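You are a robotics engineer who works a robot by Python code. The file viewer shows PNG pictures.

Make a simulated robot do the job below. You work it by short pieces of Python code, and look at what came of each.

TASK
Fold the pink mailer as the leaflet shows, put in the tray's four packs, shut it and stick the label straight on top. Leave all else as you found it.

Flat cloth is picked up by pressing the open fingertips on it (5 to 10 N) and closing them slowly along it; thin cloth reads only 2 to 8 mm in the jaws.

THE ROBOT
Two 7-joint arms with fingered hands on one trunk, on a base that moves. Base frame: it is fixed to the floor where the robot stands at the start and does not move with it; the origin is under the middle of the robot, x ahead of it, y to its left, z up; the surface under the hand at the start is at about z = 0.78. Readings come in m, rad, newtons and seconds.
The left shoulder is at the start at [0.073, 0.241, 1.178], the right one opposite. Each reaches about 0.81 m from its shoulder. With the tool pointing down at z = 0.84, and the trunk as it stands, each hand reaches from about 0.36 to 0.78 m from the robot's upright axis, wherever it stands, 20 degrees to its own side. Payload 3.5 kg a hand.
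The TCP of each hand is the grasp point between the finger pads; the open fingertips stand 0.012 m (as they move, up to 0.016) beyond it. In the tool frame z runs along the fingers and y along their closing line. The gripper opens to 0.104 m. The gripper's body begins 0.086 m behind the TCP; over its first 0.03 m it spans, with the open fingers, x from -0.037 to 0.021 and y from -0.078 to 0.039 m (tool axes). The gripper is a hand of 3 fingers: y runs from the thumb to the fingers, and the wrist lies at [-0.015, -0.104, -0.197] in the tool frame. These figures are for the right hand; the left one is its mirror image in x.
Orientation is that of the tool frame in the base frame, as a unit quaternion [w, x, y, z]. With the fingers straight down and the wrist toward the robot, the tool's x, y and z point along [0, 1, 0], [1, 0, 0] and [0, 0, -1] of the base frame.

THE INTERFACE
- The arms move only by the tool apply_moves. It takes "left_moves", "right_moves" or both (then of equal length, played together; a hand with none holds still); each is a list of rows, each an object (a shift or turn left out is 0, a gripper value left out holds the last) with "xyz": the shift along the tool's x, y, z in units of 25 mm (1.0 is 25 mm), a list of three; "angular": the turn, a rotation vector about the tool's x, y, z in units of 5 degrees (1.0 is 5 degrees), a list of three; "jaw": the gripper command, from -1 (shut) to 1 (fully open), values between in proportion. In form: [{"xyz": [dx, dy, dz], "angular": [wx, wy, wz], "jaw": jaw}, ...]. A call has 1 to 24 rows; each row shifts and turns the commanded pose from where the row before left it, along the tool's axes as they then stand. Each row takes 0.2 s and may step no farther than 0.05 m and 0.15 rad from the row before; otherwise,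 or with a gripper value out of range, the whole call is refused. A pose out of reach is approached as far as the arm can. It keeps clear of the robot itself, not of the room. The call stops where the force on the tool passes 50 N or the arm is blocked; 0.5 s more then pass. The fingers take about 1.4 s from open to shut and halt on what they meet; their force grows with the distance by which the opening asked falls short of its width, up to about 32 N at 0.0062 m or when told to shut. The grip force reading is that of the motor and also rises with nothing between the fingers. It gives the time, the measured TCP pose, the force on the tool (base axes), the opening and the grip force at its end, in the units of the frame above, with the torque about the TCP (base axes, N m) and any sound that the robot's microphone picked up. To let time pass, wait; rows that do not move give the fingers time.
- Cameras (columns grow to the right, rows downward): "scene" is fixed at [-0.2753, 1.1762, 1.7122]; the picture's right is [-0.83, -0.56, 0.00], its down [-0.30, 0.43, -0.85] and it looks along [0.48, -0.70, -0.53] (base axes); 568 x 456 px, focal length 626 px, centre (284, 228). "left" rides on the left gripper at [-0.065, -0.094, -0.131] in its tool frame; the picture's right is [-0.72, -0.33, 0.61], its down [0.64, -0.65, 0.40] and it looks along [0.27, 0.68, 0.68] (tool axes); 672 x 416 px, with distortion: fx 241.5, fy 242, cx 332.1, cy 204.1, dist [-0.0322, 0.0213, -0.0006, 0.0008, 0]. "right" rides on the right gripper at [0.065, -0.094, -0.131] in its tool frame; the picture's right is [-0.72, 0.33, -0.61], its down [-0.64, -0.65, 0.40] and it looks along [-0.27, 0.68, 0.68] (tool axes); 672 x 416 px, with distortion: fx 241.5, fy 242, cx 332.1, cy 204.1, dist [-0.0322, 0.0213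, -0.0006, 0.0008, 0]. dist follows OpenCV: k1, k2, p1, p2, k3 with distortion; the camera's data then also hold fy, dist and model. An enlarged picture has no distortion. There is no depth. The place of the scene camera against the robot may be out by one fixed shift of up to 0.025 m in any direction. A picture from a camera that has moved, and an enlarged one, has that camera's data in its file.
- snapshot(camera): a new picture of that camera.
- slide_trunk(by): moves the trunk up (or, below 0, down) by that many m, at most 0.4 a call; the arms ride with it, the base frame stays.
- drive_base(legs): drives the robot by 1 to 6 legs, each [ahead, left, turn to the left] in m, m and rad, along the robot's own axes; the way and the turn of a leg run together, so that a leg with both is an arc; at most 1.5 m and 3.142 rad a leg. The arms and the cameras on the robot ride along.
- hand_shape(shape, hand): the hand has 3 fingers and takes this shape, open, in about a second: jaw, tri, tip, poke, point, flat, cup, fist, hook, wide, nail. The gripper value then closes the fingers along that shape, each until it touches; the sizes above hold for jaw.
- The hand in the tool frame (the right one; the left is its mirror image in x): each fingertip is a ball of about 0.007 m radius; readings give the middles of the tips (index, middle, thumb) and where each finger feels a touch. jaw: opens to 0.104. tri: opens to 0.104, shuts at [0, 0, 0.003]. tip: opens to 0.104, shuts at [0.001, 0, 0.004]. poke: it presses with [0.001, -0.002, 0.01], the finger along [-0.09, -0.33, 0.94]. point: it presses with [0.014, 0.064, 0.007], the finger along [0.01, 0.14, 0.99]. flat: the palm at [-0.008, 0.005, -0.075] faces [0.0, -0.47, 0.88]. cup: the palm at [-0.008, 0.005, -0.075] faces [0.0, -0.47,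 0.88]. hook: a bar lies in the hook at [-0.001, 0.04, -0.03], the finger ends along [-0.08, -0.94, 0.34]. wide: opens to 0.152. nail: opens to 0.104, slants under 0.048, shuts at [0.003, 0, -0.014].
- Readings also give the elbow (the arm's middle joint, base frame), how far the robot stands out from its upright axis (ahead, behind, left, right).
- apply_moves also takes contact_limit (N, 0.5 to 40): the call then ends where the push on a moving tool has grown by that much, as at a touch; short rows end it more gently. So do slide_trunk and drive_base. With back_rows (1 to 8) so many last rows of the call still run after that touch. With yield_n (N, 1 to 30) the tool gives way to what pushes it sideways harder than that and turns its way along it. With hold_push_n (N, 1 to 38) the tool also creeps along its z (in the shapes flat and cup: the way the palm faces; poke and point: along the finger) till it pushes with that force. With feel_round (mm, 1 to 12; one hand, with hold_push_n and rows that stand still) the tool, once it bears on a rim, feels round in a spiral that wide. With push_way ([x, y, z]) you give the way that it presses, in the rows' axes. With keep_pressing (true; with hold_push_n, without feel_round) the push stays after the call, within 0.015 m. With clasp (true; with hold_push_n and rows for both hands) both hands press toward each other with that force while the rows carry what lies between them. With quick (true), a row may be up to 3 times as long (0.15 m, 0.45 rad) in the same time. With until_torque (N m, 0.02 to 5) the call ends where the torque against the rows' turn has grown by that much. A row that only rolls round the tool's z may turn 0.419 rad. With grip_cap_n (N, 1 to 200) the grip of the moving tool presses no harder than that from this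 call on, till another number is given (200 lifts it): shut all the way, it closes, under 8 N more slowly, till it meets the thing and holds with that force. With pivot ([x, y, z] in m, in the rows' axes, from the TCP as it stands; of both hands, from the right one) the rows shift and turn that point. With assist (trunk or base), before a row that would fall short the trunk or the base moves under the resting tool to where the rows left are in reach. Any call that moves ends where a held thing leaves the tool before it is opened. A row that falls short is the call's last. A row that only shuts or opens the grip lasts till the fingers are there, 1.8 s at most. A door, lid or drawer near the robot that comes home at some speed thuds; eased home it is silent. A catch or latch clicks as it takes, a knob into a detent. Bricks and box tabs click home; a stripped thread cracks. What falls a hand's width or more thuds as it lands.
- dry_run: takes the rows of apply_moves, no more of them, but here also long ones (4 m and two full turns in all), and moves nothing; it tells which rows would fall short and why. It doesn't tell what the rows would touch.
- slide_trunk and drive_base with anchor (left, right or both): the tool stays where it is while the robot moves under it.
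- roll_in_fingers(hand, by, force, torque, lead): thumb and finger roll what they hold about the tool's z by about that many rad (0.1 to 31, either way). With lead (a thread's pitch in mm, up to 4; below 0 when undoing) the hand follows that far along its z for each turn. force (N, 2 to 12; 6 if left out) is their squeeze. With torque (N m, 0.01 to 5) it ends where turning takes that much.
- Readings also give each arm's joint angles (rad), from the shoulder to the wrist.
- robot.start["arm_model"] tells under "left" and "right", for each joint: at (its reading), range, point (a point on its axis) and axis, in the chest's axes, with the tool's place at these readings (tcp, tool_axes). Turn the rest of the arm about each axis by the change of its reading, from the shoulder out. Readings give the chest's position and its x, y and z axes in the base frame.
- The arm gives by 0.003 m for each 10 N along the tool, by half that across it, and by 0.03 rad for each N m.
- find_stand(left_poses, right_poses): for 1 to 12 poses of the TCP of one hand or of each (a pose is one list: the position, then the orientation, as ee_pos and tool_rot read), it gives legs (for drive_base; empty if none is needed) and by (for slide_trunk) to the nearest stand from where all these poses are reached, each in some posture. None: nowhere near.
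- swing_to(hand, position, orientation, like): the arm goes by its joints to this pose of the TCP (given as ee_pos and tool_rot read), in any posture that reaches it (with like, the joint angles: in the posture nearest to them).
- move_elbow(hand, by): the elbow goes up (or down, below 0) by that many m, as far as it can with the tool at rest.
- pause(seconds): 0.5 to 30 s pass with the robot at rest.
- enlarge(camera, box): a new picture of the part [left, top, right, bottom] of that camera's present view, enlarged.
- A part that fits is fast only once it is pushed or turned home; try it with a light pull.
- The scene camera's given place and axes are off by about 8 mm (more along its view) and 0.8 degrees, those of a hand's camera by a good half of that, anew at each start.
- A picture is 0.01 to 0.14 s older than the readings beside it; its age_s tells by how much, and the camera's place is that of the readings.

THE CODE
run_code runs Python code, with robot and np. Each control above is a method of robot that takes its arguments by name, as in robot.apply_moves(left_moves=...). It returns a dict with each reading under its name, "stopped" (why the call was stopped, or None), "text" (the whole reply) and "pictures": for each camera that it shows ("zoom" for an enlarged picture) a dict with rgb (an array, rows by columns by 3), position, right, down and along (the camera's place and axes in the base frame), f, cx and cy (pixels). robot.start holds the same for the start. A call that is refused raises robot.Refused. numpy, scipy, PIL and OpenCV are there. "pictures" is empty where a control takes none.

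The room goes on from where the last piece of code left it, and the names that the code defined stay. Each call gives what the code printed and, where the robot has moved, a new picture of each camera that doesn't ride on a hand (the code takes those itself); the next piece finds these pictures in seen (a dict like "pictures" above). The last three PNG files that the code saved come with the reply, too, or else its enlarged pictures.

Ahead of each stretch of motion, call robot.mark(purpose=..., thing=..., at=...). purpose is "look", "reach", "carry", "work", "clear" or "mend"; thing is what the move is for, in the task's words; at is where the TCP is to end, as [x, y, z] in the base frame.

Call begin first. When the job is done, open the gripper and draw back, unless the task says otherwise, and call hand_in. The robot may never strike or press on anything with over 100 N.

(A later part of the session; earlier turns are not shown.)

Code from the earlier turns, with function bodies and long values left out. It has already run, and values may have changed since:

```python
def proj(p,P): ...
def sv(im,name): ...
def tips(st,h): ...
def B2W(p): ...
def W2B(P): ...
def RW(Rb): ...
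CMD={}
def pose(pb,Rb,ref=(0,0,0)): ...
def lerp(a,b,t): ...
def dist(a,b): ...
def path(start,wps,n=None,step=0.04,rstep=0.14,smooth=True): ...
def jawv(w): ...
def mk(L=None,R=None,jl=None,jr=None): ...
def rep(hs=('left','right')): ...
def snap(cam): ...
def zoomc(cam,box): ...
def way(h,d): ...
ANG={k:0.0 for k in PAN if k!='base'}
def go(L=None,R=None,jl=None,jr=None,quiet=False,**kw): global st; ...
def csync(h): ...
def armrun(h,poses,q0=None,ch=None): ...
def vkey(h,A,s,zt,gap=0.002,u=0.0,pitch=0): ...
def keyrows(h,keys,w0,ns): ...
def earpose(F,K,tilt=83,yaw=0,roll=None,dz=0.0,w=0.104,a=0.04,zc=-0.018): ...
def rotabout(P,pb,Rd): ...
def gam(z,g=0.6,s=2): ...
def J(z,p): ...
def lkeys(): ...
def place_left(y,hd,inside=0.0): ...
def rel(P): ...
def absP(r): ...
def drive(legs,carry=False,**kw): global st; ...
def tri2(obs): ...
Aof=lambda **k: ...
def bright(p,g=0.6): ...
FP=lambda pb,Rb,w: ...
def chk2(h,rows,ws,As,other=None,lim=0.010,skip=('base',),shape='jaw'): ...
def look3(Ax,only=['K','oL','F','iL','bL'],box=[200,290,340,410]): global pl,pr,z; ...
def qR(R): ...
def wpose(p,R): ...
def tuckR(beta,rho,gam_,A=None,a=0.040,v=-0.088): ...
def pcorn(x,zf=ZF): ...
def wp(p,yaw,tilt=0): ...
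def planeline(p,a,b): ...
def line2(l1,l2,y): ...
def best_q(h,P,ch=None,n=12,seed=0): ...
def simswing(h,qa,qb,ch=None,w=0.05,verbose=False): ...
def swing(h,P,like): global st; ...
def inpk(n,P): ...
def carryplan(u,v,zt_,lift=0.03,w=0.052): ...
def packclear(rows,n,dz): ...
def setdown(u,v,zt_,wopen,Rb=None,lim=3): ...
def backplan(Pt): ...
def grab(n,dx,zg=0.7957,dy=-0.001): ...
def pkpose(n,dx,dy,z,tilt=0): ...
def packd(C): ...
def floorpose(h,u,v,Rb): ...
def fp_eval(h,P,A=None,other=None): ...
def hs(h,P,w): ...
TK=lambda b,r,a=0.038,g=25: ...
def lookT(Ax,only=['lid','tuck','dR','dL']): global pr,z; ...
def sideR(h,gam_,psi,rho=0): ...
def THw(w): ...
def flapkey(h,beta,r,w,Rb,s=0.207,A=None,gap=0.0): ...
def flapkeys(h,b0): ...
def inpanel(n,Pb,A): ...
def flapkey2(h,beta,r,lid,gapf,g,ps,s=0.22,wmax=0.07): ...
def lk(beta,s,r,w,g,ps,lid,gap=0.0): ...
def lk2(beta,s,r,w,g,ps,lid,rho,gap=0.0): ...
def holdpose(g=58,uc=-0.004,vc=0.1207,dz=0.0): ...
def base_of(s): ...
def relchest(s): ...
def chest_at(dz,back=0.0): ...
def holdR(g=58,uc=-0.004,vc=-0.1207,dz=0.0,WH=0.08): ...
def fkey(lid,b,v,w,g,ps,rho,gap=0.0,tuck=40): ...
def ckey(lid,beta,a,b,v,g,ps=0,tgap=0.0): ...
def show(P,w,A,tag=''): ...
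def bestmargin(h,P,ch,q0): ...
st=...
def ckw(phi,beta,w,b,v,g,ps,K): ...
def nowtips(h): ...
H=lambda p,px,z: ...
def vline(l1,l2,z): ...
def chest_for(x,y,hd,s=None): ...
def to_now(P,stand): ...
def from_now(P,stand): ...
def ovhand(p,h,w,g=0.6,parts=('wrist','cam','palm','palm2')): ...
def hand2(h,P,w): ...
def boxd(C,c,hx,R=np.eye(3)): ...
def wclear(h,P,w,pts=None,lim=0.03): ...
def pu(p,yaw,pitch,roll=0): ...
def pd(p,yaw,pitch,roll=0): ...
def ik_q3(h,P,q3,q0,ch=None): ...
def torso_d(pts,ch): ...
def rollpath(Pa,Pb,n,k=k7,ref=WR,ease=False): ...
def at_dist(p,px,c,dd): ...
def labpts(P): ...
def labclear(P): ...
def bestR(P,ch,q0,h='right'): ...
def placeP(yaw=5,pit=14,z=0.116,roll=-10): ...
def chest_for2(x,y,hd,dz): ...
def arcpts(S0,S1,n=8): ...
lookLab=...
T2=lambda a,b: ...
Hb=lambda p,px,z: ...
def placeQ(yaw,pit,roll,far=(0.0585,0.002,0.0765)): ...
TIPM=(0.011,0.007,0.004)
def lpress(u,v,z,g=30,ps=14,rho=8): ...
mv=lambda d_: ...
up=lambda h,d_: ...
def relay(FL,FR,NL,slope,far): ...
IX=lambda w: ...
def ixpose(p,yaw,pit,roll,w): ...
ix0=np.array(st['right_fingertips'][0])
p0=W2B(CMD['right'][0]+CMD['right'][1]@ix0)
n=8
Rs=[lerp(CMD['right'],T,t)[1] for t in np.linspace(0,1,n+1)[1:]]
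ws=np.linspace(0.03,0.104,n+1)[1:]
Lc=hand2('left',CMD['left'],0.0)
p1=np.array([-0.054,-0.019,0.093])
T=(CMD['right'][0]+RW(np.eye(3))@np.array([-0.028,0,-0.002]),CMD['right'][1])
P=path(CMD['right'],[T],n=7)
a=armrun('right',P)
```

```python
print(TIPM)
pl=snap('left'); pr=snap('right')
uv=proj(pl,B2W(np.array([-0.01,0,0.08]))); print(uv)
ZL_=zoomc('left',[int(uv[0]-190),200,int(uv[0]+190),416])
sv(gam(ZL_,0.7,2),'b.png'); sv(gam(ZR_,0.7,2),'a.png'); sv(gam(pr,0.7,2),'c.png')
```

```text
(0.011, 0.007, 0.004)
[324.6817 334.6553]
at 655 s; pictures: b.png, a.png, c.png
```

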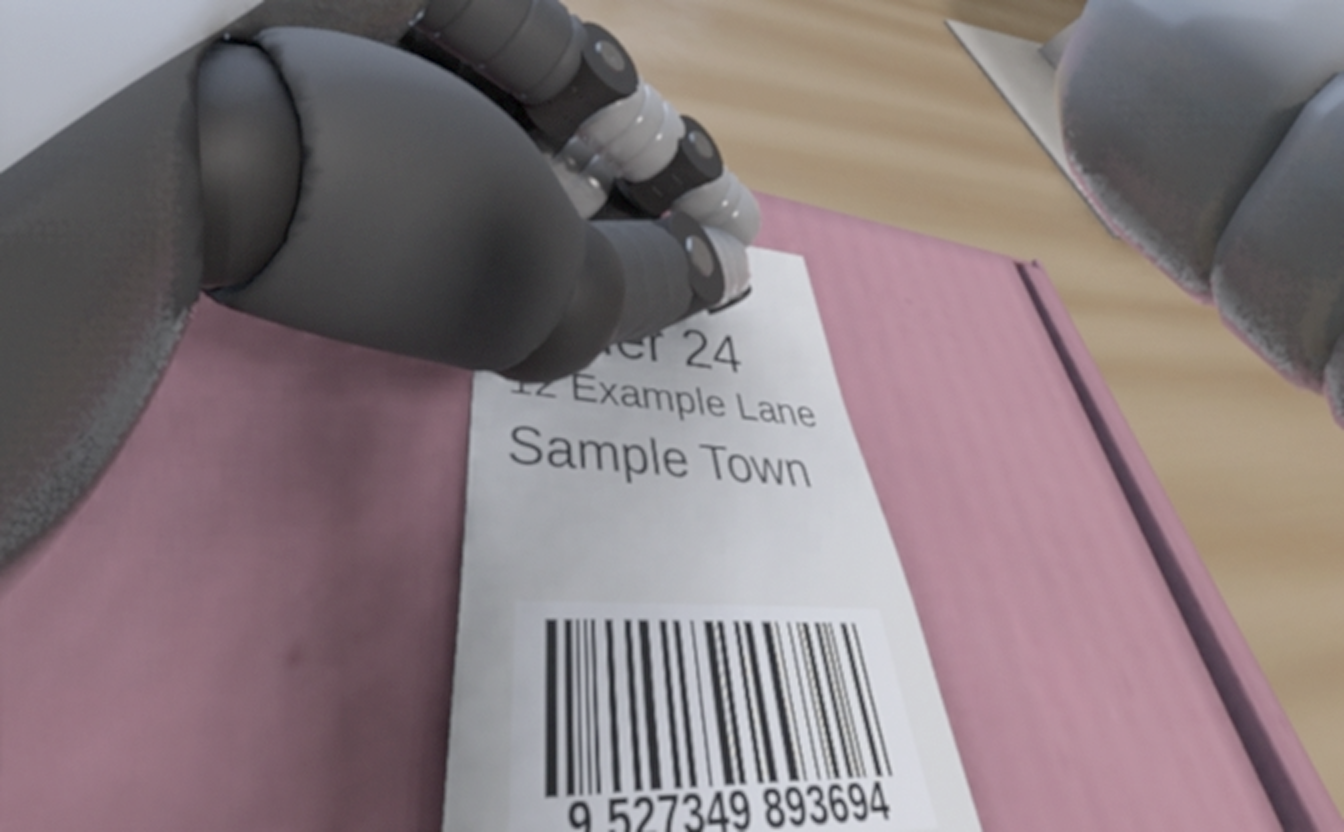

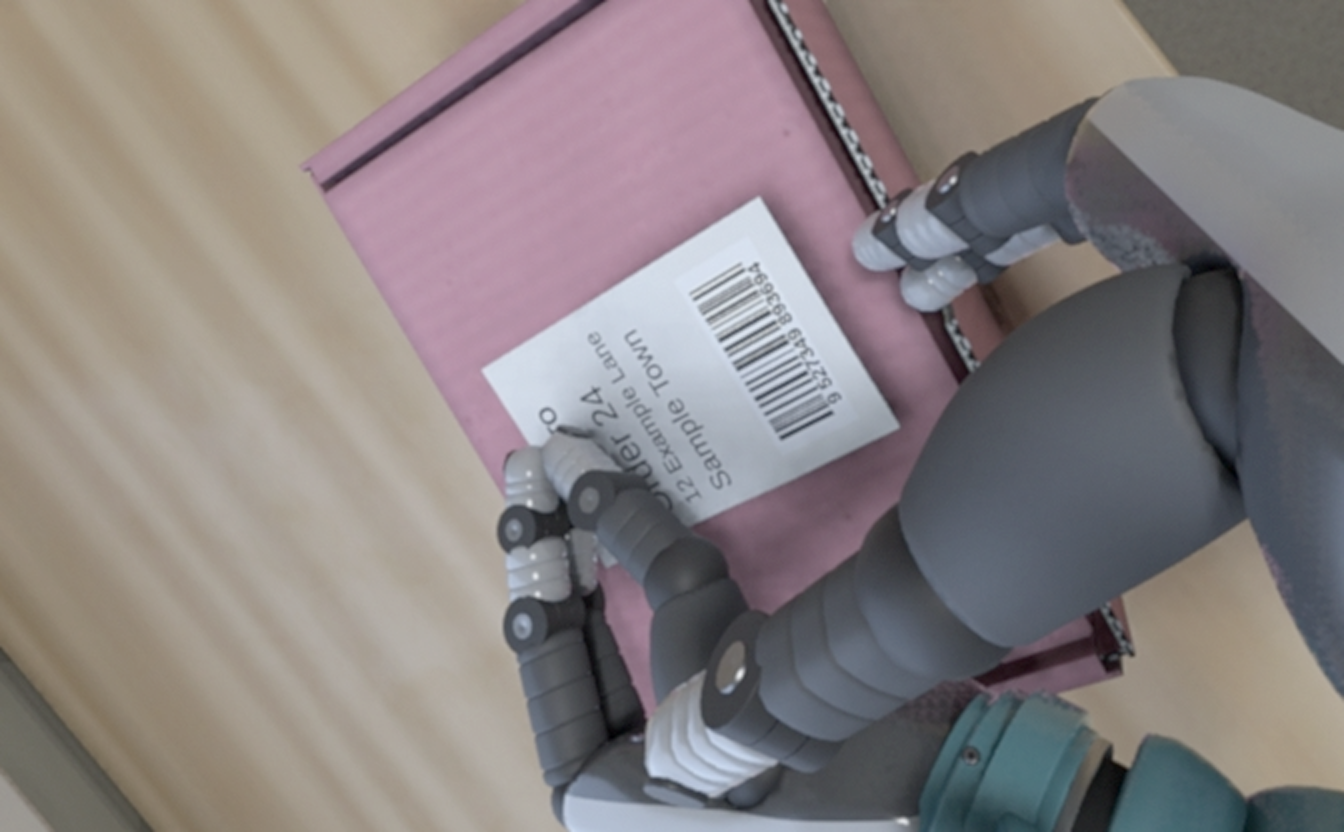

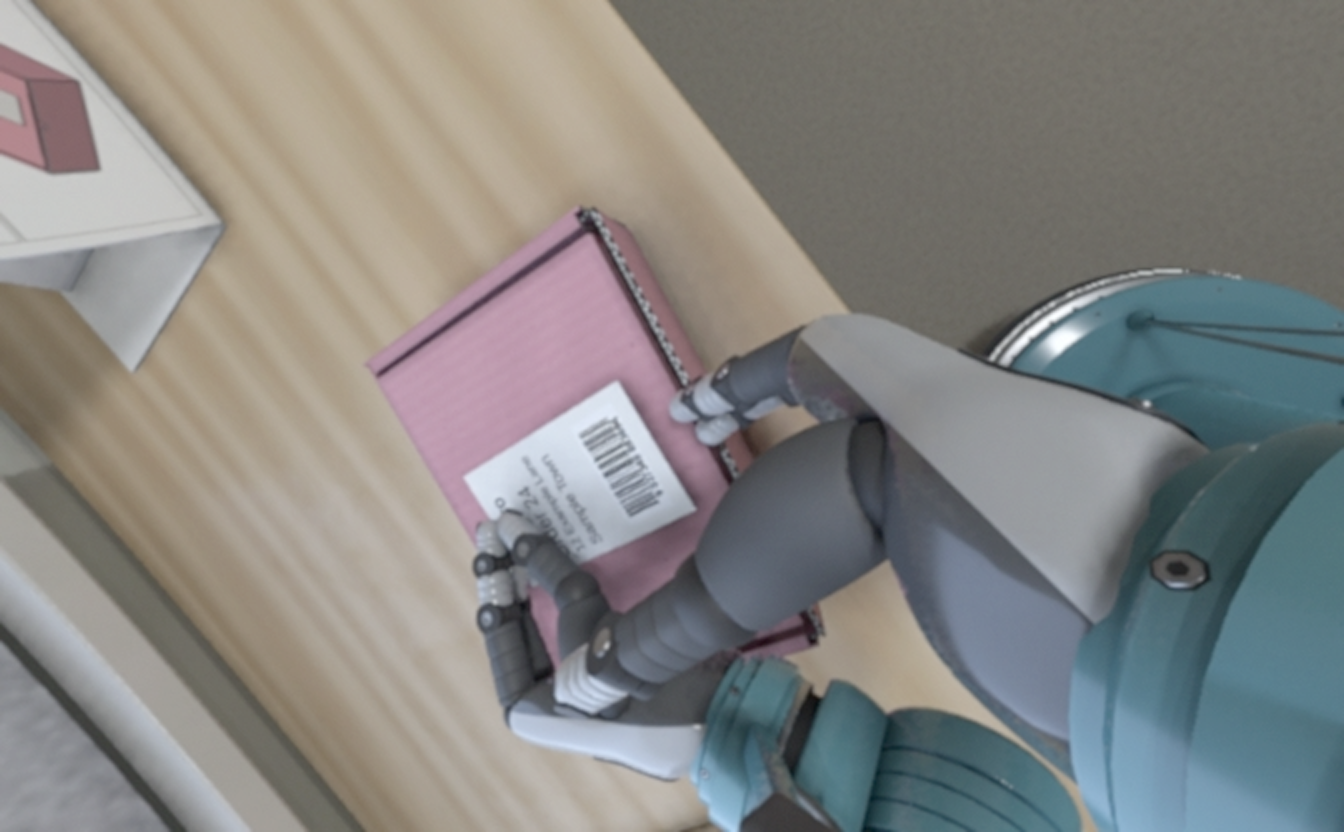

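```python
print('far right corner',T2((482,371),(803,256)))
print('barcode top-left',T2((784,440),(546,620)),' top-right',T2((690,291),(856,624)))
print('barcode bot-left',T2((835,415),(546,797)),' bot-right',T2((741,262),(892,775)))
print('lid far right corner',T2((325,192),(1016,262)))
for z in (0.075,0.08,0.085,0.09):
    print(z,'nearR',Hb(ZR_,(760,197),z),'nearL',Hb(ZR_,(900,428),z))
print('farR',Hb(ZR_,(482,371),0.0765),'farL',Hb(ZR_,(604,568),0.0765))
print('lid back edge',Hb(ZR_,(325,192),0.0765),Hb(ZR_,(503,500),0.0765))
print('lid right edge',Hb(ZR_,(325,192),0.0765),Hb(ZR_,(606,0),0.074))
print('lid front edge',Hb(ZR_,(748,0),0.073),Hb(ZR_,(958,380),0.073))
print('L: label right edge',Hb(ZL_,(803,256),0.0765),Hb(ZL_,(840,392),0.076),'lid right',Hb(ZL_,(1016,262),0.0765),Hb(ZL_,(1280,830),0.074))
```

```text
far right corner (array([ 0.0563, -0.0387,  0.0799]), [0.0, 0.0])
barcode top-left (array([-0.0239,  0.0207,  0.0802]), [0.7, 0.7])  top-right (array([-0.0214, -0.0302,  0.0797]), [0.5, 0.5])
barcode bot-left (array([-0.0423,  0.02  ,  0.0804]), [0.4, 0.4])  bot-right (array([-0.0401, -0.0306,  0.0796]), [0.3, 0.3])
lid far right corner (array([ 0.0734, -0.1117,  0.0794]), [0.1, 0.1])
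0.075 nearR [-0.0531 -0.0438  0.075 ] nearL [-0.0559  0.0327  0.075 ]
0.08 nearR [-0.0551 -0.0437  0.08  ] nearL [-0.0579  0.031   0.08  ]
0.085 nearR [-0.0572 -0.0437  0.085 ] nearL [-0.0599  0.0294  0.085 ]
0.09 nearR [-0.0592 -0.0436  0.09  ] nearL [-0.0619  0.0278  0.09  ]
farR [ 0.0594 -0.0387  0.0765] farL [0.0582 0.0366 0.0765]
lid back edge [ 0.0762 -0.1127  0.0765] [0.0794 0.0019 0.0765]
lid right edge [ 0.0762 -0.1127  0.0765] [-0.0412 -0.1121  0.074 ]
lid front edge [-0.077  -0.0911  0.073 ] [-0.0772  0.0272  0.073 ]
L: label right edge [ 0.0598 -0.0414  0.0765] [ 0.024  -0.0422  0.076 ] lid right [ 0.077  -0.1159  0.0765] [-0.046 -0.112  0.074]
at 655 s; pictures: none, as the robot has not moved
```

```python
TIPR=np.array([-0.011,0.007,0.004])
# left wipe poses
OL=(24,14,0)
lanes=[(0.039,0.0),(-0.052,-0.002),(-0.052,0.027),(0.052,0.031),(0.052,-0.032),(-0.050,-0.036)]
Lposes=[lpress(u+0.005,v,0.082,*OL) for u,v in lanes]
Lh=[hand2('left',p,0.0) for p in Lposes]
print('L cam',W2B(CMD['left'][0]+CMD['left'][1]@np.array([-0.065,-0.094,-0.131])),'R cam',W2B(CMD['right'][0]+CMD['right'][1]@np.array([0.065,-0.094,-0.131])))
def evalR(P,w=0.0):
    C,r,N=hand2('right',P,w); Cb=W2B(C)
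    m=(np.abs(Cb[:,1])<0.127+r)&(Cb[:,0]>-0.088-r)&(Cb[:,0]<0.085)
    tipd=np.linalg.norm(C-(P[0]+P[1]@TIPR),axis=1)
    m&=tipd>0.02
    z=(Cb[:,2]-r-0.078)[m].min() if m.any() else 1
    o=min((np.linalg.norm(C[:,None]-L_[0][None],axis=-1)-r[:,None]-L_[1][None]).min() for L_ in Lh)
    return z,(Cb[:,2]-r).min(),o
res=[]
for (u,v) in ((-0.03,-0.085),(0.0,-0.088)):
  for yaw in (-10,5,20,35):
    for pit in (20,30,40,50):
        for roll in (-40,-60,-80,-100,-120,-140):
            P=pose((u,v,0.081),pu((0,0,0),yaw,pit,roll)[1],TIPR)
            z,tb,o=evalR(P)
            if z<0.003 or o<0.015: continue
            a=armrun('right',path(CMD['right'],[P],n=5))
            if max(x['ep'] for x in a)>0.002: continue
            res.append((round(np.degrees(dist(CMD['right'],P)[1])),u,v,yaw,pit,roll,round(z*1000),round(tb*1000),round(o*1000),round(min(x['m'] for x in a),2),np.round(a[-1]['q'],2).tolist()))
res.sort()
for r_ in res[:40]: print(r_)
```

```text
L cam [-0.0738  0.0666  0.1997] R cam [-0.1411 -0.0346  0.2942]
(86, 0.0, -0.088, 35, 50, -80, 4, 74, 21, np.float64(0.42), [0.91, 0.34, -0.66, 1.28, 0.46, -0.97, 1.34])
(98, 0.0, -0.088, 35, 30, -100, 3, 74, 16, np.float64(0.54), [1.01, 0.61, -1.18, 1.21, 0.55, -0.08, 1.63])
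(101, 0.0, -0.088, 35, 40, -100, 5, 74, 16, np.float64(0.51), [0.93, 0.54, -0.93, 1.27, 0.76, -0.4, 1.15])
(104, 0.0, -0.088, 35, 50, -100, 5, 74, 15, np.float64(0.47), [0.92, 0.46, -0.8, 1.29, 0.65, -0.66, 1.05])
at 655 s; pictures: none, as the robot has not moved
```

```python
res=[]
for (u,v) in ((-0.03,-0.092),(0.0,-0.092),(0.02,-0.092)):
  for yaw in (25,35,45,55):
    for pit in (30,40,50):
        for roll in (-60,-70,-80,-90,-100):
            P=pose((u,v,0.081),pu((0,0,0),yaw,pit,roll)[1],TIPR)
            z,tb,o=evalR(P)
            if z<0.003 or o<0.02: continue
            a=armrun('right',path(CMD['right'],[P],n=5))
            if max(x['ep'] for x in a)>0.002: continue
            res.append((round(np.degrees(dist(CMD['right'],P)[1])),u,v,yaw,pit,roll,round(z*1000),round(tb*1000),round(o*1000),round(min(x['m'] for x in a),2),np.round(a[-1]['q'],2).tolist(),np.round(W2B(a[-1]['pts'][3]),2).tolist()))
res.sort()
for r_ in res[:45]: print(r_)
```

```text
(79, 0.02, -0.092, 25, 50, -80, 4, 74, 26, np.float64(0.4), [0.96, 0.25, -0.69, 1.2, 0.27, -1.01, 1.57], [-0.41, -0.01, 0.22])
(85, 0.02, -0.092, 25, 40, -90, 4, 74, 24, np.float64(0.46), [0.87, 0.36, -0.74, 1.27, 0.31, -0.69, 1.56], [-0.45, -0.02, 0.2])
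(86, 0.0, -0.092, 35, 50, -80, 4, 74, 24, np.float64(0.42), [0.92, 0.34, -0.66, 1.27, 0.47, -0.96, 1.32], [-0.43, -0.03, 0.21])
(86, 0.02, -0.092, 35, 50, -80, 4, 74, 28, np.float64(0.43), [0.97, 0.28, -0.67, 1.15, 0.47, -0.93, 1.3], [-0.41, -0.02, 0.22])
(88, 0.02, -0.092, 25, 50, -90, 6, 74, 22, np.float64(0.43), [0.94, 0.31, -0.74, 1.24, 0.3, -0.88, 1.47], [-0.43, -0.02, 0.21])
(92, 0.0, -0.092, 35, 40, -90, 4, 74, 21, np.float64(0.48), [0.86, 0.46, -0.73, 1.28, 0.67, -0.61, 1.21], [-0.47, -0.04, 0.21])
(92, 0.02, -0.092, 35, 40, -90, 4, 74, 29, np.float64(0.49), [0.92, 0.4, -0.75, 1.17, 0.69, -0.59, 1.17], [-0.45, -0.04, 0.22])
(94, 0.0, -0.092, 45, 50, -80, 4, 74, 25, np.float64(0.44), [0.95, 0.34, -0.62, 1.18, 0.69, -0.91, 1.01], [-0.43, -0.03, 0.22])
(94, 0.02, -0.092, 25, 40, -100, 5, 74, 20, np.float64(0.49), [0.89, 0.43, -0.84, 1.26, 0.32, -0.52, 1.52], [-0.46, -0.04, 0.21])
(94, 0.02, -0.092, 45, 50, -80, 4, 74, 29, np.float64(0.45), [1.0, 0.28, -0.63, 1.06, 0.69, -0.88, 0.97], [-0.41, -0.02, 0.23])
(95, 0.0, -0.092, 35, 50, -90, 6, 74, 21, np.float64(0.45), [0.91, 0.4, -0.72, 1.29, 0.55, -0.82, 1.19], [-0.45, -0.04, 0.21])
(95, 0.02, -0.092, 35, 50, -90, 6, 74, 29, np.float64(0.45), [0.96, 0.34, -0.73, 1.17, 0.55, -0.79, 1.16], [-0.43, -0.03, 0.22])
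(98, 0.0, -0.092, 35, 30, -100, 3, 74, 20, np.float64(0.54), [1.02, 0.61, -1.21, 1.19, 0.56, -0.06, 1.64], [-0.48, -0.08, 0.25])
(98, 0.02, -0.092, 35, 30, -100, 3, 74, 26, np.float64(0.53), [1.09, 0.55, -1.29, 1.08, 0.55, -0.03, 1.69], [-0.46, -0.07, 0.25])
(99, 0.0, -0.092, 45, 40, -90, 4, 74, 24, np.float64(0.51), [0.88, 0.41, -0.61, 1.14, 1.05, -0.66, 0.67], [-0.46, -0.04, 0.21])
(99, 0.02, -0.092, 45, 40, -90, 4, 74, 32, np.float64(0.52), [0.93, 0.34, -0.6, 1.02, 1.06, -0.65, 0.6], [-0.43, -0.03, 0.22])
(101, 0.02, -0.092, 35, 40, -100, 5, 74, 26, np.float64(0.52), [0.98, 0.48, -0.95, 1.15, 0.85, -0.37, 1.06], [-0.45, -0.05, 0.23])
(102, 0.0, -0.092, 55, 50, -80, 4, 74, 27, np.float64(0.47), [0.98, 0.32, -0.55, 1.05, 0.89, -0.93, 0.65], [-0.42, -0.03, 0.23])
(102, 0.02, -0.092, 55, 50, -80, 4, 74, 31, np.float64(0.47), [1.05, 0.25, -0.55, 0.9, 0.9, -0.9, 0.6], [-0.4, -0.02, 0.24])
(103, 0.0, -0.092, 45, 50, -90, 6, 74, 23, np.float64(0.47), [0.93, 0.39, -0.66, 1.18, 0.83, -0.78, 0.81], [-0.44, -0.04, 0.22])
(103, 0.02, -0.092, 45, 50, -90, 6, 74, 31, np.float64(0.48), [0.99, 0.33, -0.66, 1.06, 0.84, -0.76, 0.75], [-0.42, -0.03, 0.23])
(104, -0.03, -0.092, 45, 30, -100, 3, 74, 22, np.float64(0.56), [0.72, 0.43, -0.44, 1.15, 1.55, -0.58, 0.07], [-0.49, -0.03, 0.18])
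(104, 0.0, -0.092, 45, 30, -100, 3, 74, 25, np.float64(0.55), [0.81, 0.34, -0.43, 0.99, 1.55, -0.6, -0.02], [-0.46, -0.02, 0.19])
(104, 0.02, -0.092, 35, 50, -100, 5, 74, 28, np.float64(0.48), [0.97, 0.4, -0.81, 1.17, 0.68, -0.63, 0.99], [-0.44, -0.04, 0.23])
(104, 0.02, -0.092, 45, 30, -100, 3, 74, 33, np.float64(0.54), [0.87, 0.27, -0.4, 0.86, 1.56, -0.62, -0.1], [-0.43, -0.01, 0.2])
(106, -0.03, -0.092, 55, 40, -90, 4, 74, 22, np.float64(0.53), [0.84, 0.4, -0.44, 1.11, 1.26, -0.84, 0.29], [-0.46, -0.03, 0.2])
(106, 0.0, -0.092, 55, 40, -90, 4, 74, 28, np.float64(0.54), [0.93, 0.31, -0.43, 0.93, 1.25, -0.83, 0.2], [-0.43, -0.03, 0.22])
(106, 0.02, -0.092, 55, 40, -90, 4, 74, 32, np.float64(0.54), [1.01, 0.24, -0.41, 0.78, 1.25, -0.82, 0.12], [-0.4, -0.02, 0.23])
(108, -0.03, -0.092, 45, 40, -100, 5, 74, 20, np.float64(0.54), [0.79, 0.51, -0.62, 1.25, 1.27, -0.57, 0.39], [-0.49, -0.05, 0.2])
(108, 0.0, -0.092, 45, 40, -100, 5, 74, 24, np.float64(0.54), [0.87, 0.41, -0.59, 1.09, 1.28, -0.59, 0.3], [-0.46, -0.04, 0.21])
(108, 0.02, -0.092, 45, 40, -100, 5, 74, 32, np.float64(0.54), [0.92, 0.33, -0.57, 0.97, 1.29, -0.6, 0.22], [-0.43, -0.03, 0.22])
(110, -0.03, -0.092, 55, 50, -90, 6, 74, 20, np.float64(0.49), [0.89, 0.43, -0.55, 1.2, 1.06, -0.87, 0.46], [-0.46, -0.04, 0.22])
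(110, 0.0, -0.092, 55, 50, -90, 6, 74, 26, np.float64(0.5), [0.97, 0.34, -0.55, 1.02, 1.06, -0.85, 0.39], [-0.43, -0.03, 0.23])
(110, 0.02, -0.092, 55, 50, -90, 6, 74, 30, np.float64(0.51), [1.03, 0.27, -0.54, 0.88, 1.06, -0.84, 0.32], [-0.4, -0.02, 0.24])
(111, -0.03, -0.092, 55, 30, -100, 3, 74, 23, np.float64(0.57), [0.82, 0.32, -0.25, 0.9, 1.6, -0.9, -0.24], [-0.45, -0.02, 0.2])
(111, 0.0, -0.092, 55, 30, -100, 3, 74, 30, np.float64(0.56), [0.95, 0.23, -0.23, 0.67, 1.59, -0.9, -0.36], [-0.41, -0.02, 0.22])
(111, 0.02, -0.092, 55, 30, -100, 3, 74, 34, np.float64(0.37), [1.08, 0.16, -0.17, 0.4, 1.59, -0.91, -0.51], [-0.38, -0.01, 0.25])
(112, 0.0, -0.092, 45, 50, -100, 5, 74, 22, np.float64(0.5), [0.93, 0.43, -0.69, 1.15, 1.02, -0.67, 0.53], [-0.45, -0.04, 0.22])
(112, 0.02, -0.092, 45, 50, -100, 5, 74, 30, np.float64(0.51), [0.98, 0.35, -0.68, 1.03, 1.04, -0.66, 0.46], [-0.43, -0.03, 0.23])
(115, -0.03, -0.092, 55, 40, -100, 5, 74, 23, np.float64(0.57), [0.83, 0.39, -0.4, 1.04, 1.43, -0.84, -0.05], [-0.46, -0.03, 0.2])
(115, 0.0, -0.092, 55, 40, -100, 5, 74, 28, np.float64(0.56), [0.94, 0.29, -0.38, 0.85, 1.42, -0.84, -0.14], [-0.42, -0.02, 0.22])
(115, 0.02, -0.092, 55, 40, -100, 5, 74, 32, np.float64(0.56), [1.02, 0.22, -0.35, 0.67, 1.42, -0.84, -0.24], [-0.4, -0.02, 0.24])
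(119, -0.03, -0.092, 55, 50, -100, 5, 74, 22, np.float64(0.53), [0.88, 0.43, -0.53, 1.14, 1.24, -0.83, 0.15], [-0.46, -0.04, 0.21])
(119, 0.0, -0.092, 55, 50, -100, 5, 74, 26, np.float64(0.54), [0.97, 0.34, -0.52, 0.96, 1.23, -0.82, 0.06], [-0.43, -0.03, 0.23])
(119, 0.02, -0.092, 55, 50, -100, 5, 74, 30, np.float64(0.54), [1.03, 0.26, -0.5, 0.81, 1.24, -0.82, -0.02], [-0.4, -0.02, 0.24])
at 655 s; pictures: none, as the robot has not moved
```

```python
OR_=(28,48,-84)
RH=lambda z:pose((0.02,-0.092,z),pu((0,0,0),*OR_)[1],TIPR)
Tend=RH(0.090)
mid=lerp(CMD['right'],Tend,0.5); mid=(mid[0]+RW(np.eye(3))@np.array([-0.012,-0.018,0.012]),mid[1])
def bez(a,m,b,n):
    out=[]
    c=2*m[0]-0.5*(a[0]+b[0])
    for t in np.linspace(0,1,n+1)[1:]:
        out.append(((1-t)**2*a[0]+2*t*(1-t)*c+t*t*b[0],lerp(a,b,t)[1]))
    return out
n=12
P=bez(CMD['right'],mid,Tend,n)
ws=np.clip(np.linspace(0.104,-0.04,n+1)[1:],0,1)
Lc=hand2('left',CMD['left'],0.0)
lab=np.array([(a,b,0.08) for a in np.linspace(-0.058,0.058,13) for b in np.linspace(-0.044,0.036,9)])
wl=np.r_[0.104,ws[:-1]]
for p,w,w2,a in zip(P,ws,wl,armrun('right',P)):
  o=[]
  for w_ in (w,w2):
    C,r,N=hand2('right',p,w_); Cb=W2B(C)
    m=(np.abs(Cb[:,1])<0.127+r)&(Cb[:,0]>-0.088-r)&(Cb[:,0]<0.085)
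    z=(Cb[:,2]-r-0.077)[m].min() if m.any() else 1
    D=np.linalg.norm(C[:,None]-Lc[0][None],axis=-1)-r[:,None]-Lc[1][None]
    dl=(np.linalg.norm(Cb[:,None]-lab[None],axis=-1)-r[:,None]).min()
    o.append((z,D.min(),dl))
  o=np.min(o,0)
  print(np.round(W2B(p[0])*1000),round(w,3),'lid/other/label',np.round(o*1000),round(a['m'],2))
print(robot.dry_run(**mk(None,P)[0])['text'][:300])
```

```text
[-63.  -7. 142.] 0.092 lid/other/label [ 3. 31. 17.] 0.33
[-59. -19. 142.] 0.08 lid/other/label [ 9. 42. 14.] 0.38
[-54. -30. 141.] 0.068 lid/other/label [15. 53. 14.] 0.43
[-48. -40. 139.] 0.056 lid/other/label [19. 62. 22.] 0.49
[-41. -49. 137.] 0.044 lid/other/label [22. 63. 29.] 0.55
[-34. -57. 133.] 0.032 lid/other/label [25. 62. 34.] 0.61
[-26. -64. 130.] 0.02 lid/other/label [25. 62. 37.] 0.67
[-18. -70. 125.] 0.008 lid/other/label [25. 62. 38.] 0.69
[ -9. -75. 120.] 0.0 lid/other/label [22. 63. 38.] 0.7
[  1. -79. 114.] 0.0 lid/other/label [18. 62. 35.] 0.7
[ 11. -82. 108.] 0.0 lid/other/label [12. 59. 32.] 0.7
[ 23. -84. 101.] 0.0 lid/other/label [ 6. 57. 29.] 0.69
every row is in reach
right fingertips at the last pose, as now bent (base frame): [[0.41, 0.038, 0.879], [0.398, 0.034, 0.867], [0.386, 0.151, 0.884]]
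at 655 s; pictures: scene
```

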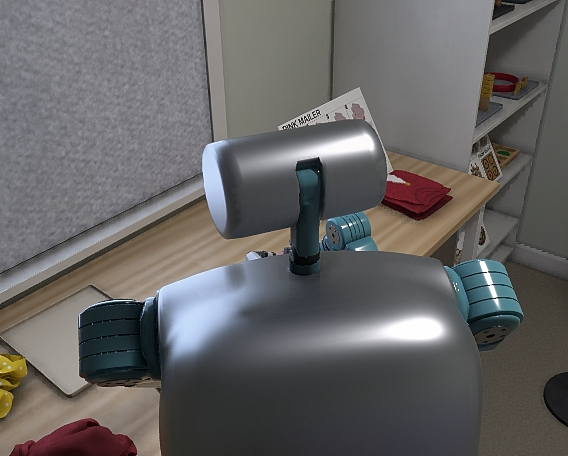

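```python
robot.mark(purpose='reach',thing='pink mailer',at=RH(0.082)[0].tolist())
P=P+[RH(0.086)]
go(R=P,jr=[jawv(w) if w>0 else -1 for w in ws]+[-1],grip_cap_n=12)
if not st['stopped']:
    robot.mark(purpose='work',thing='pink mailer',at=RH(0.082)[0].tolist())
    go(R=[CMD['right']]*3,hold_push_n=9,keep_pressing=True,push_way=way('right',(0,0,-1)))
rep(('left',))
lookLab()
```

```text
t 657.9 stopped: None
right tcp [ 0.0229 -0.083   0.0989] err [0.3 1.  2.1] 0.23 F [-0. -1.  0.] w 0.0 gf 12.5 elb [-0.42 -0.03  0.22]
   tips [[31.2, -82.4, 99.9], [17.4, -86.0, 89.5], [21.1, -78.0, 96.7]]
   >> left_still pressing with: 10
   >> left_touch: [-, [0.0125, -0.003, 0.0072], -]
   >> right joints allow a turn about the tool's z of: [1.047, -0.698]
t 659.1 stopped: None
right tcp [ 0.0241 -0.0839  0.0918] err [ 1.5  0.2 -5. ] 0.32 F [ 0.9 -0.9  6.1] w 0.0 gf 12.0 elb [-0.43 -0.02  0.22]
   tips [[31.5, -83.5, 91.7], [17.8, -86.8, 83.2], [22.5, -78.6, 89.7]]
   >> left_mean force: [0.76, -0.32, 9.48]
   >> left_still pressing with: 10
   >> left_touch: [-, [0.0132, -0.0029, 0.0069], -]
   >> right_mean force: [0.3, -0.03, 1.37]
   >> right_still pressing with: 9
   >> right_touch: [-, [-0.0112, -0.002, 0.007], -]
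   >> right joints allow a turn about the tool's z of: [1.047, -0.698]
t 659.1 stopped: None
left tcp [ 0.0394 -0.0017  0.092 ] err [-0.5 -0.6  5.1] 0.45 F [ 0.4 -0.6  9.1] w 0.0 gf 11.5 elb [-0.16  0.43  0.18]
   tips [[45.3, -7.2, 96.3], [38.9, 0.4, 81.1], [36.3, -4.8, 90.9]]
   >> left_mean force: [0.76, -0.32, 9.48]
   >> left_still pressing with: 10
   >> left_touch: [-, [0.0132, -0.0029, 0.0069], -]
   >> right_mean force: [0.3, -0.03, 1.37]
   >> right_still pressing with: 9
   >> right_touch: [-, [-0.0112, -0.002, 0.007], -]
   >> right joints allow a turn about the tool's z of: [1.047, -0.698]
at 659 s; pictures: scene, a.png, b.png
```

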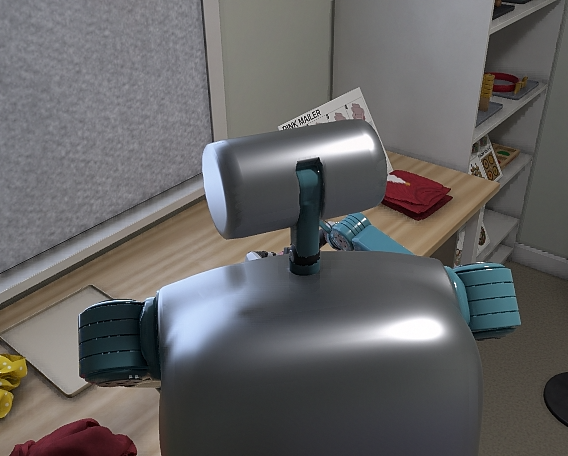

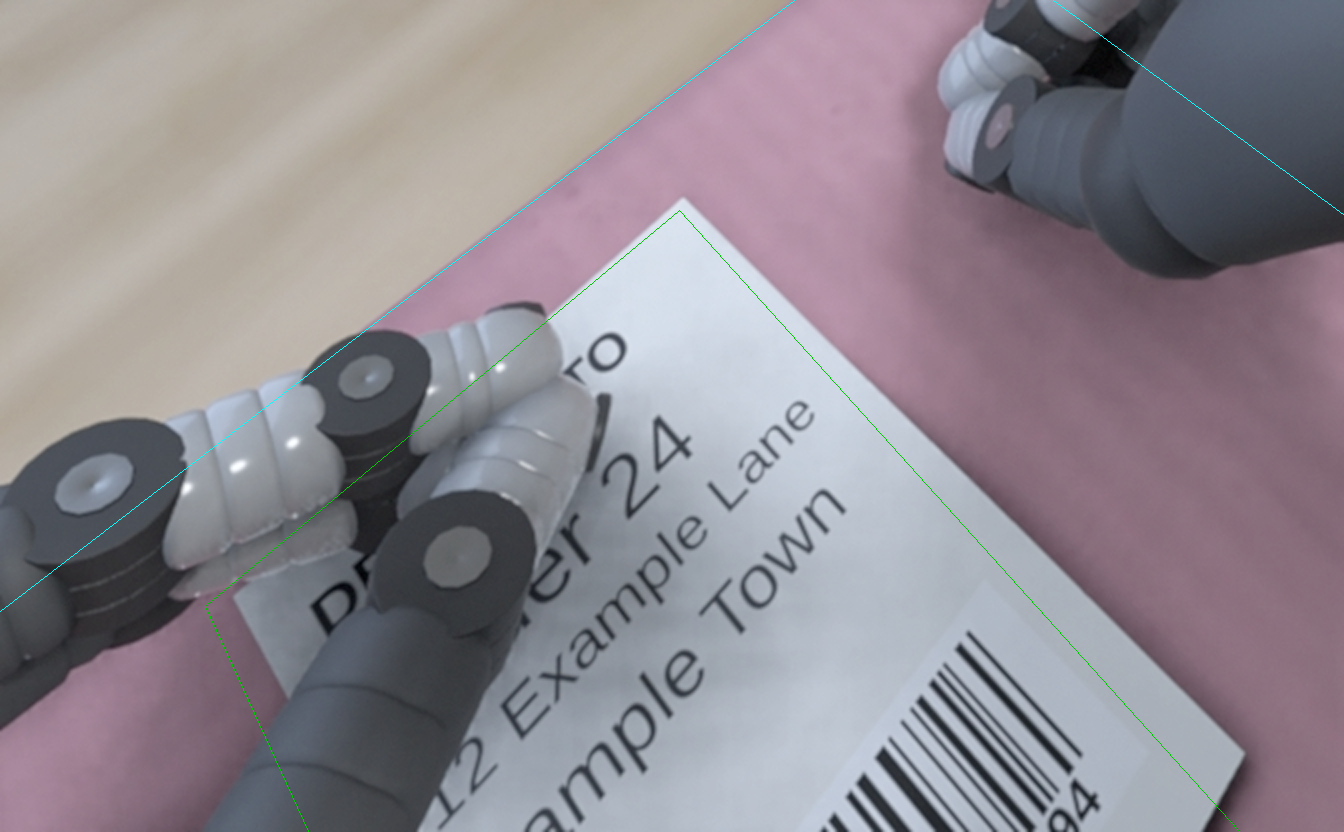

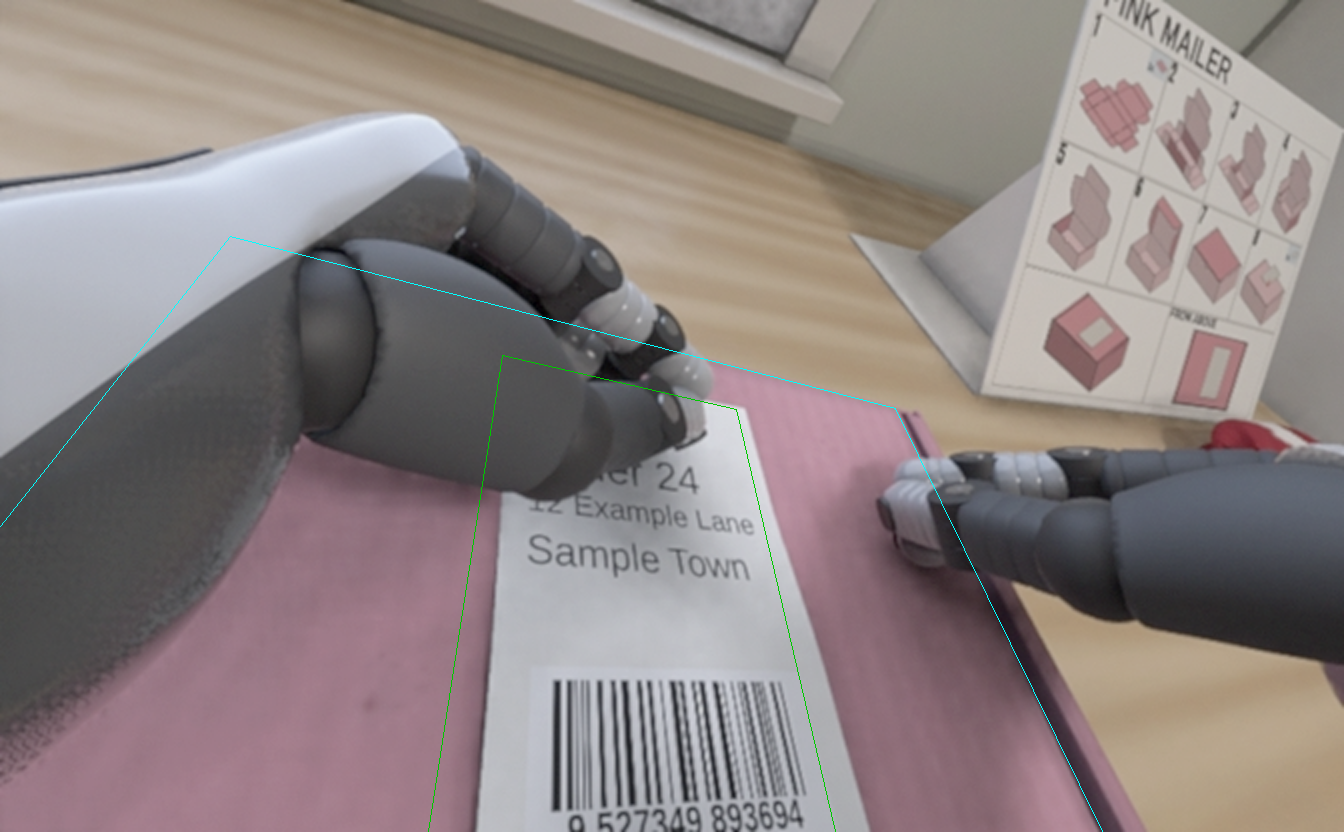

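```python
print('farR',Hb(ZR_,(683,198),0.0765),'far edge',Hb(ZR_,(550,316),0.0765),'mid right edge',Hb(ZR_,(905,418),0.076))
for z in (0.075,0.078,0.081): print(z,'nearR',Hb(ZR_,(1246,753),z))
print('left edge',Hb(ZR_,(232,592),0.0765),Hb(ZR_,(288,695),0.0765))
print('back edge',Hb(ZR_,(0,608),0.0765),Hb(ZR_,(793,0),0.0765))
pr=snap('right'); sv(gam(pr,0.7,2),'c.png')
print('R cam',W2B(pr['position']))
```

```text
farR [ 0.0594 -0.0397  0.0765] far edge [ 0.0584 -0.0138  0.0765] mid right edge [ 0.0057 -0.0418  0.076 ]
0.075 nearR [-0.0532 -0.0444  0.075 ]
0.078 nearR [-0.0531 -0.044   0.078 ]
0.081 nearR [-0.0529 -0.0436  0.081 ]
left edge [0.0571 0.035  0.0765] [0.0399 0.0342 0.0765]
back edge [0.0788 0.0574 0.0765] [ 0.0784 -0.0786  0.0765]
R cam [-0.0451 -0.0219  0.2454]
at 659 s; pictures: c.png
```

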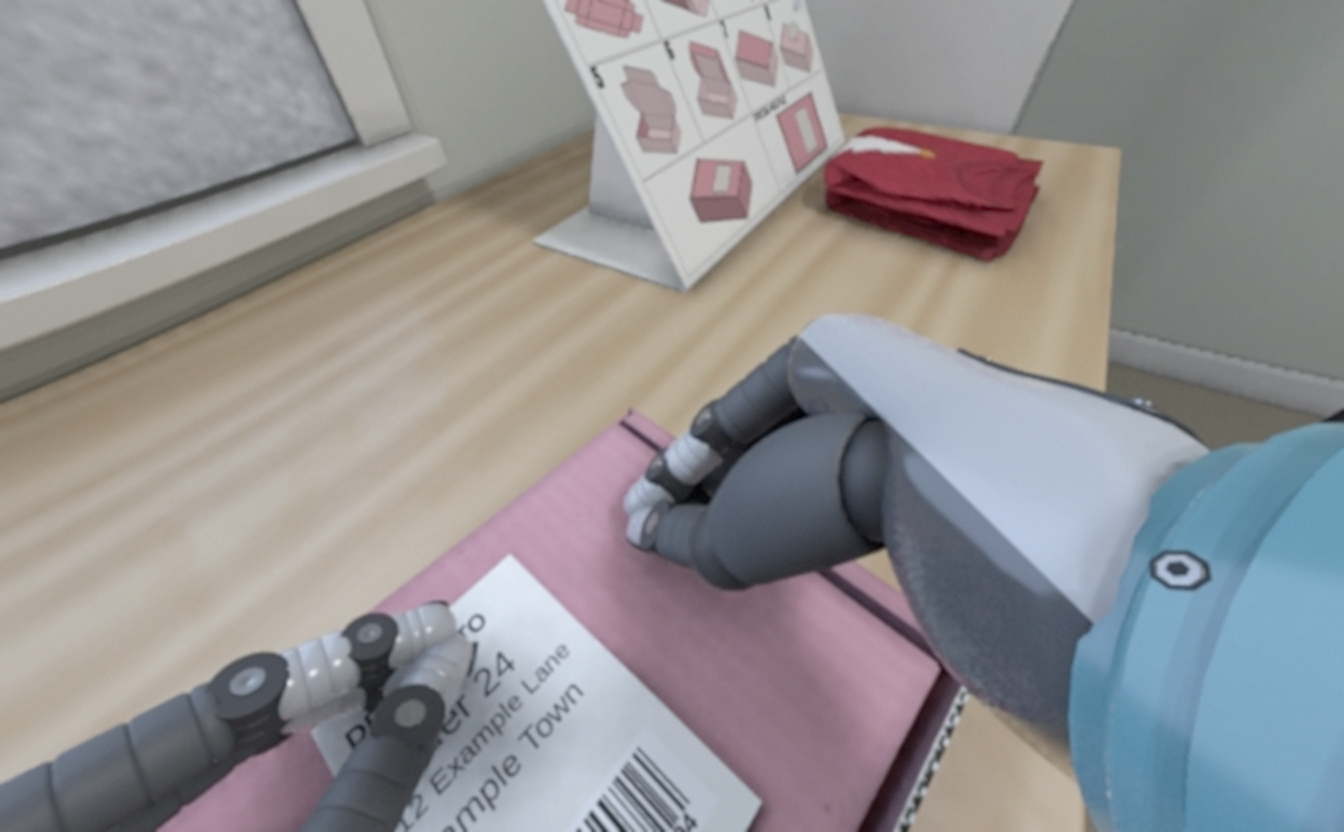

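```python
csync('left')
def wipe(pts,step=0.009,push=5,keep=True):
    # pts: successive (u,v) targets of the left middle fingertip; starts from where the tip is now
    csync('left'); t0=W2B(tips(st,'left'))[1]; P0=CMD['left']
    wps=[(P0[0]+RW(np.eye(3))@np.array([u-t0[0],v-t0[1],0.022*(u-t0[0])]),P0[1]) for u,v in pts]
    P=path(P0,wps,step=step); assert len(P)<=24,len(P)
    robot.mark(purpose='work',thing='label',at=P[-1][0].tolist())
    return go(L=P,hold_push_n=push,keep_pressing=keep,push_way=way('left',(0,0,-1)))
wipe([(0.018,0.001)],step=0.005)
rep(('right',))
lookLab()
print('farR px now',2*proj(ZR_,B2W(np.array([0.0594,-0.0397,0.0765]))))
```

```text
t 660.6 stopped: None
left tcp [ 0.0204 -0.0001  0.0933] err [1.4 0.4 7.5] 0.27 F [ 1.7 -0.5  5.3] w 0.0 gf 11.8 elb [-0.17  0.43  0.17]
   tips [[26.3, -5.5, 97.6], [21.1, 2.6, 82.8], [17.6, -2.5, 92.2]]
   >> left_still pressing with: 5
   >> left_touch: [-, [0.0114, -0.0012, 0.0068], -]
   >> right_still pressing with: 9
   >> right_touch: [-, [-0.0119, -0.0028, 0.0071], -]
   >> left joints allow a turn about the tool's z of: [2.443, -0.698]
t 660.6 stopped: None
right tcp [ 0.0244 -0.0842  0.0914] err [2.  0.3 5.5] 0.55 F [ 1.1 -2.   9.5] w 0.0 gf 11.7 elb [-0.42 -0.02  0.22]
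   tips [[31.8, -83.8, 91.3], [19.2, -86.2, 83.3], [22.8, -79.0, 89.3]]
   >> left_still pressing with: 5
   >> left_touch: [-, [0.0114, -0.0012, 0.0068], -]
   >> right_still pressing with: 9
   >> right_touch: [-, [-0.0119, -0.0028, 0.0071], -]
   >> left joints allow a turn about the tool's z of: [2.443, -0.698]
farR px now [687.737  198.4276]
at 661 s; pictures: scene, a.png, b.png
```

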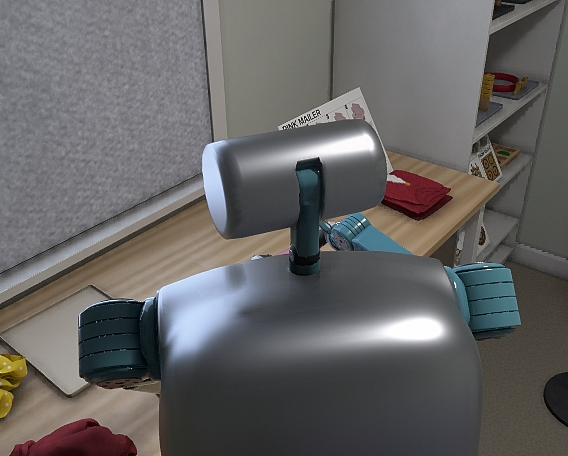

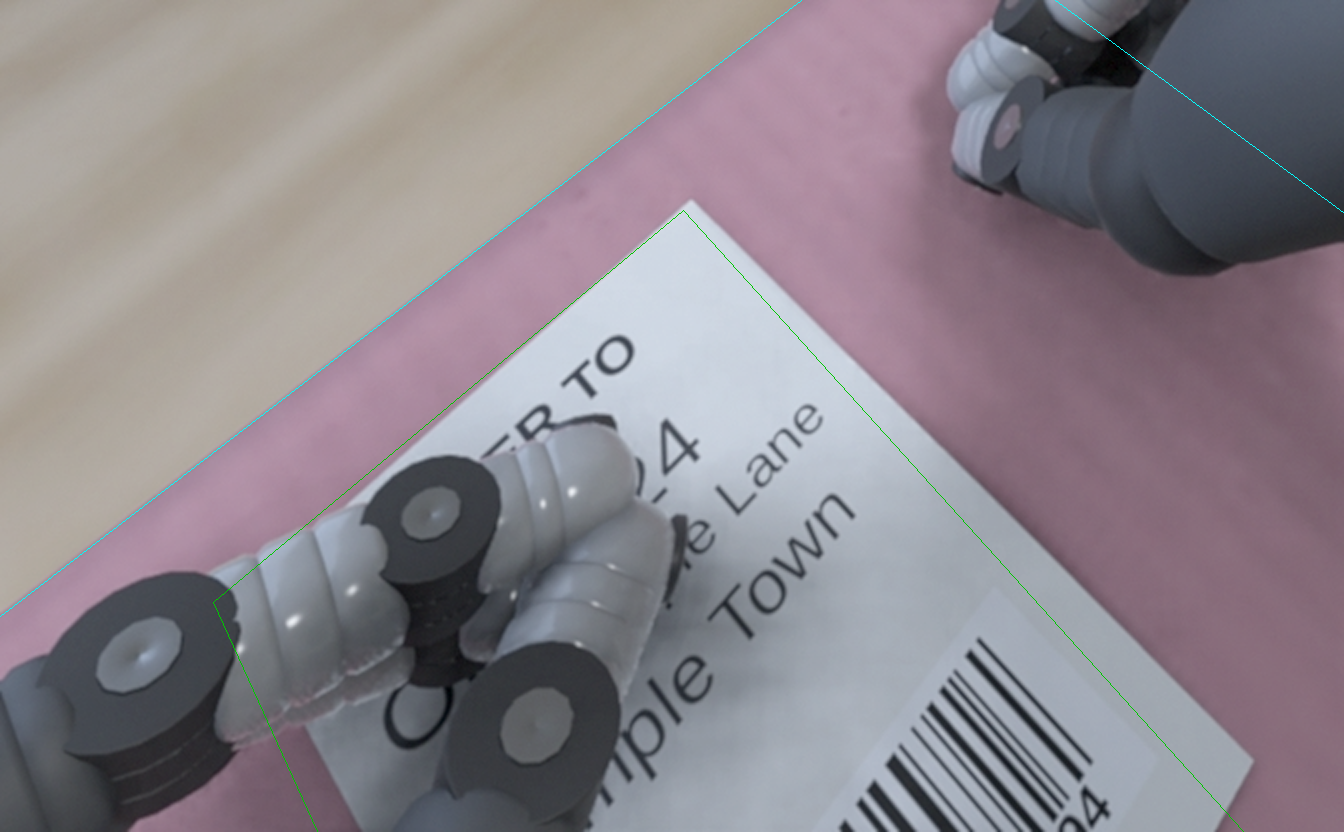

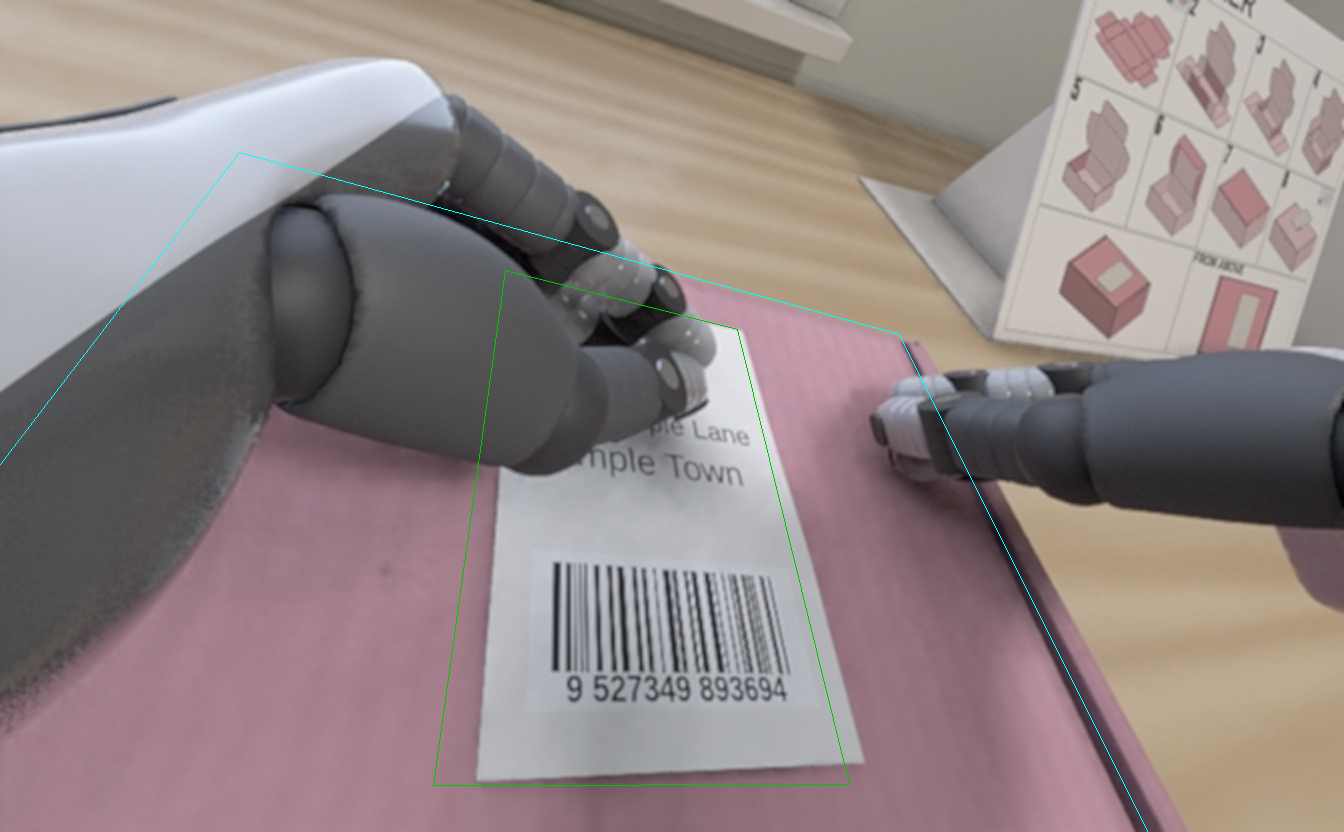

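```python
def wipe(pts,step=0.011,push=6,keep=True):
    csync('left'); t0=W2B(tips(st,'left'))[1]; P0=CMD['left']
    wps=[(P0[0]+RW(np.eye(3))@np.array([u-t0[0],v-t0[1],0.022*(u-t0[0])]),P0[1]) for u,v in pts]
    P=[];a=P0
    for w_ in wps:
        P+=path(a,[w_],step=step)+[w_]; a=w_
    P=P[:-1]
    assert len(P)<=24,len(P)
    d=robot.dry_run(**mk(P,None)[0])['text']; assert d.startswith('every row'),d
    robot.mark(purpose='work',thing='label',at=P[-1][0].tolist())
    return go(L=P,hold_push_n=push,keep_pressing=keep,push_way=way('left',(0,0,-1)))
wipe([(-0.050,-0.004),(-0.050,0.024),(0.054,0.029)])
rep(('right',))
lookLab()
```

```text
t 665.5 stopped: None
left tcp [0.0493 0.0244 0.0935] err [-2.9 -1.2  3.7] 0.5 F [-2.4 -0.5  7.7] w 0.0 gf 12.4 elb [-0.16  0.45  0.17]
   tips [[55.1, 19.0, 97.8], [47.0, 27.3, 83.3], [45.6, 20.5, 92.6]]
   >> left_still pressing with: 6
   >> left_touch: [-, [0.0127, -0.0043, 0.0054], -]
   >> right_still pressing with: 9
   >> right_touch: [-, [-0.0122, -0.0028, 0.0066], -]
   >> left joints allow a turn about the tool's z of: [2.094, -0.698]
t 665.5 stopped: None
right tcp [ 0.0243 -0.084   0.0915] err [1.8 0.4 5.6] 0.66 F [ 1.6 -1.7  8.5] w 0.0 gf 12.3 elb [-0.42 -0.02  0.22]
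   tips [[31.7, -83.6, 91.4], [19.0, -86.0, 83.4], [22.6, -78.8, 89.4]]
   >> left_still pressing with: 6
   >> left_touch: [-, [0.0127, -0.0043, 0.0054], -]
   >> right_still pressing with: 9
   >> right_touch: [-, [-0.0122, -0.0028, 0.0066], -]
   >> left joints allow a turn about the tool's z of: [2.094, -0.698]
at 666 s; pictures: scene, a.png, b.png
```

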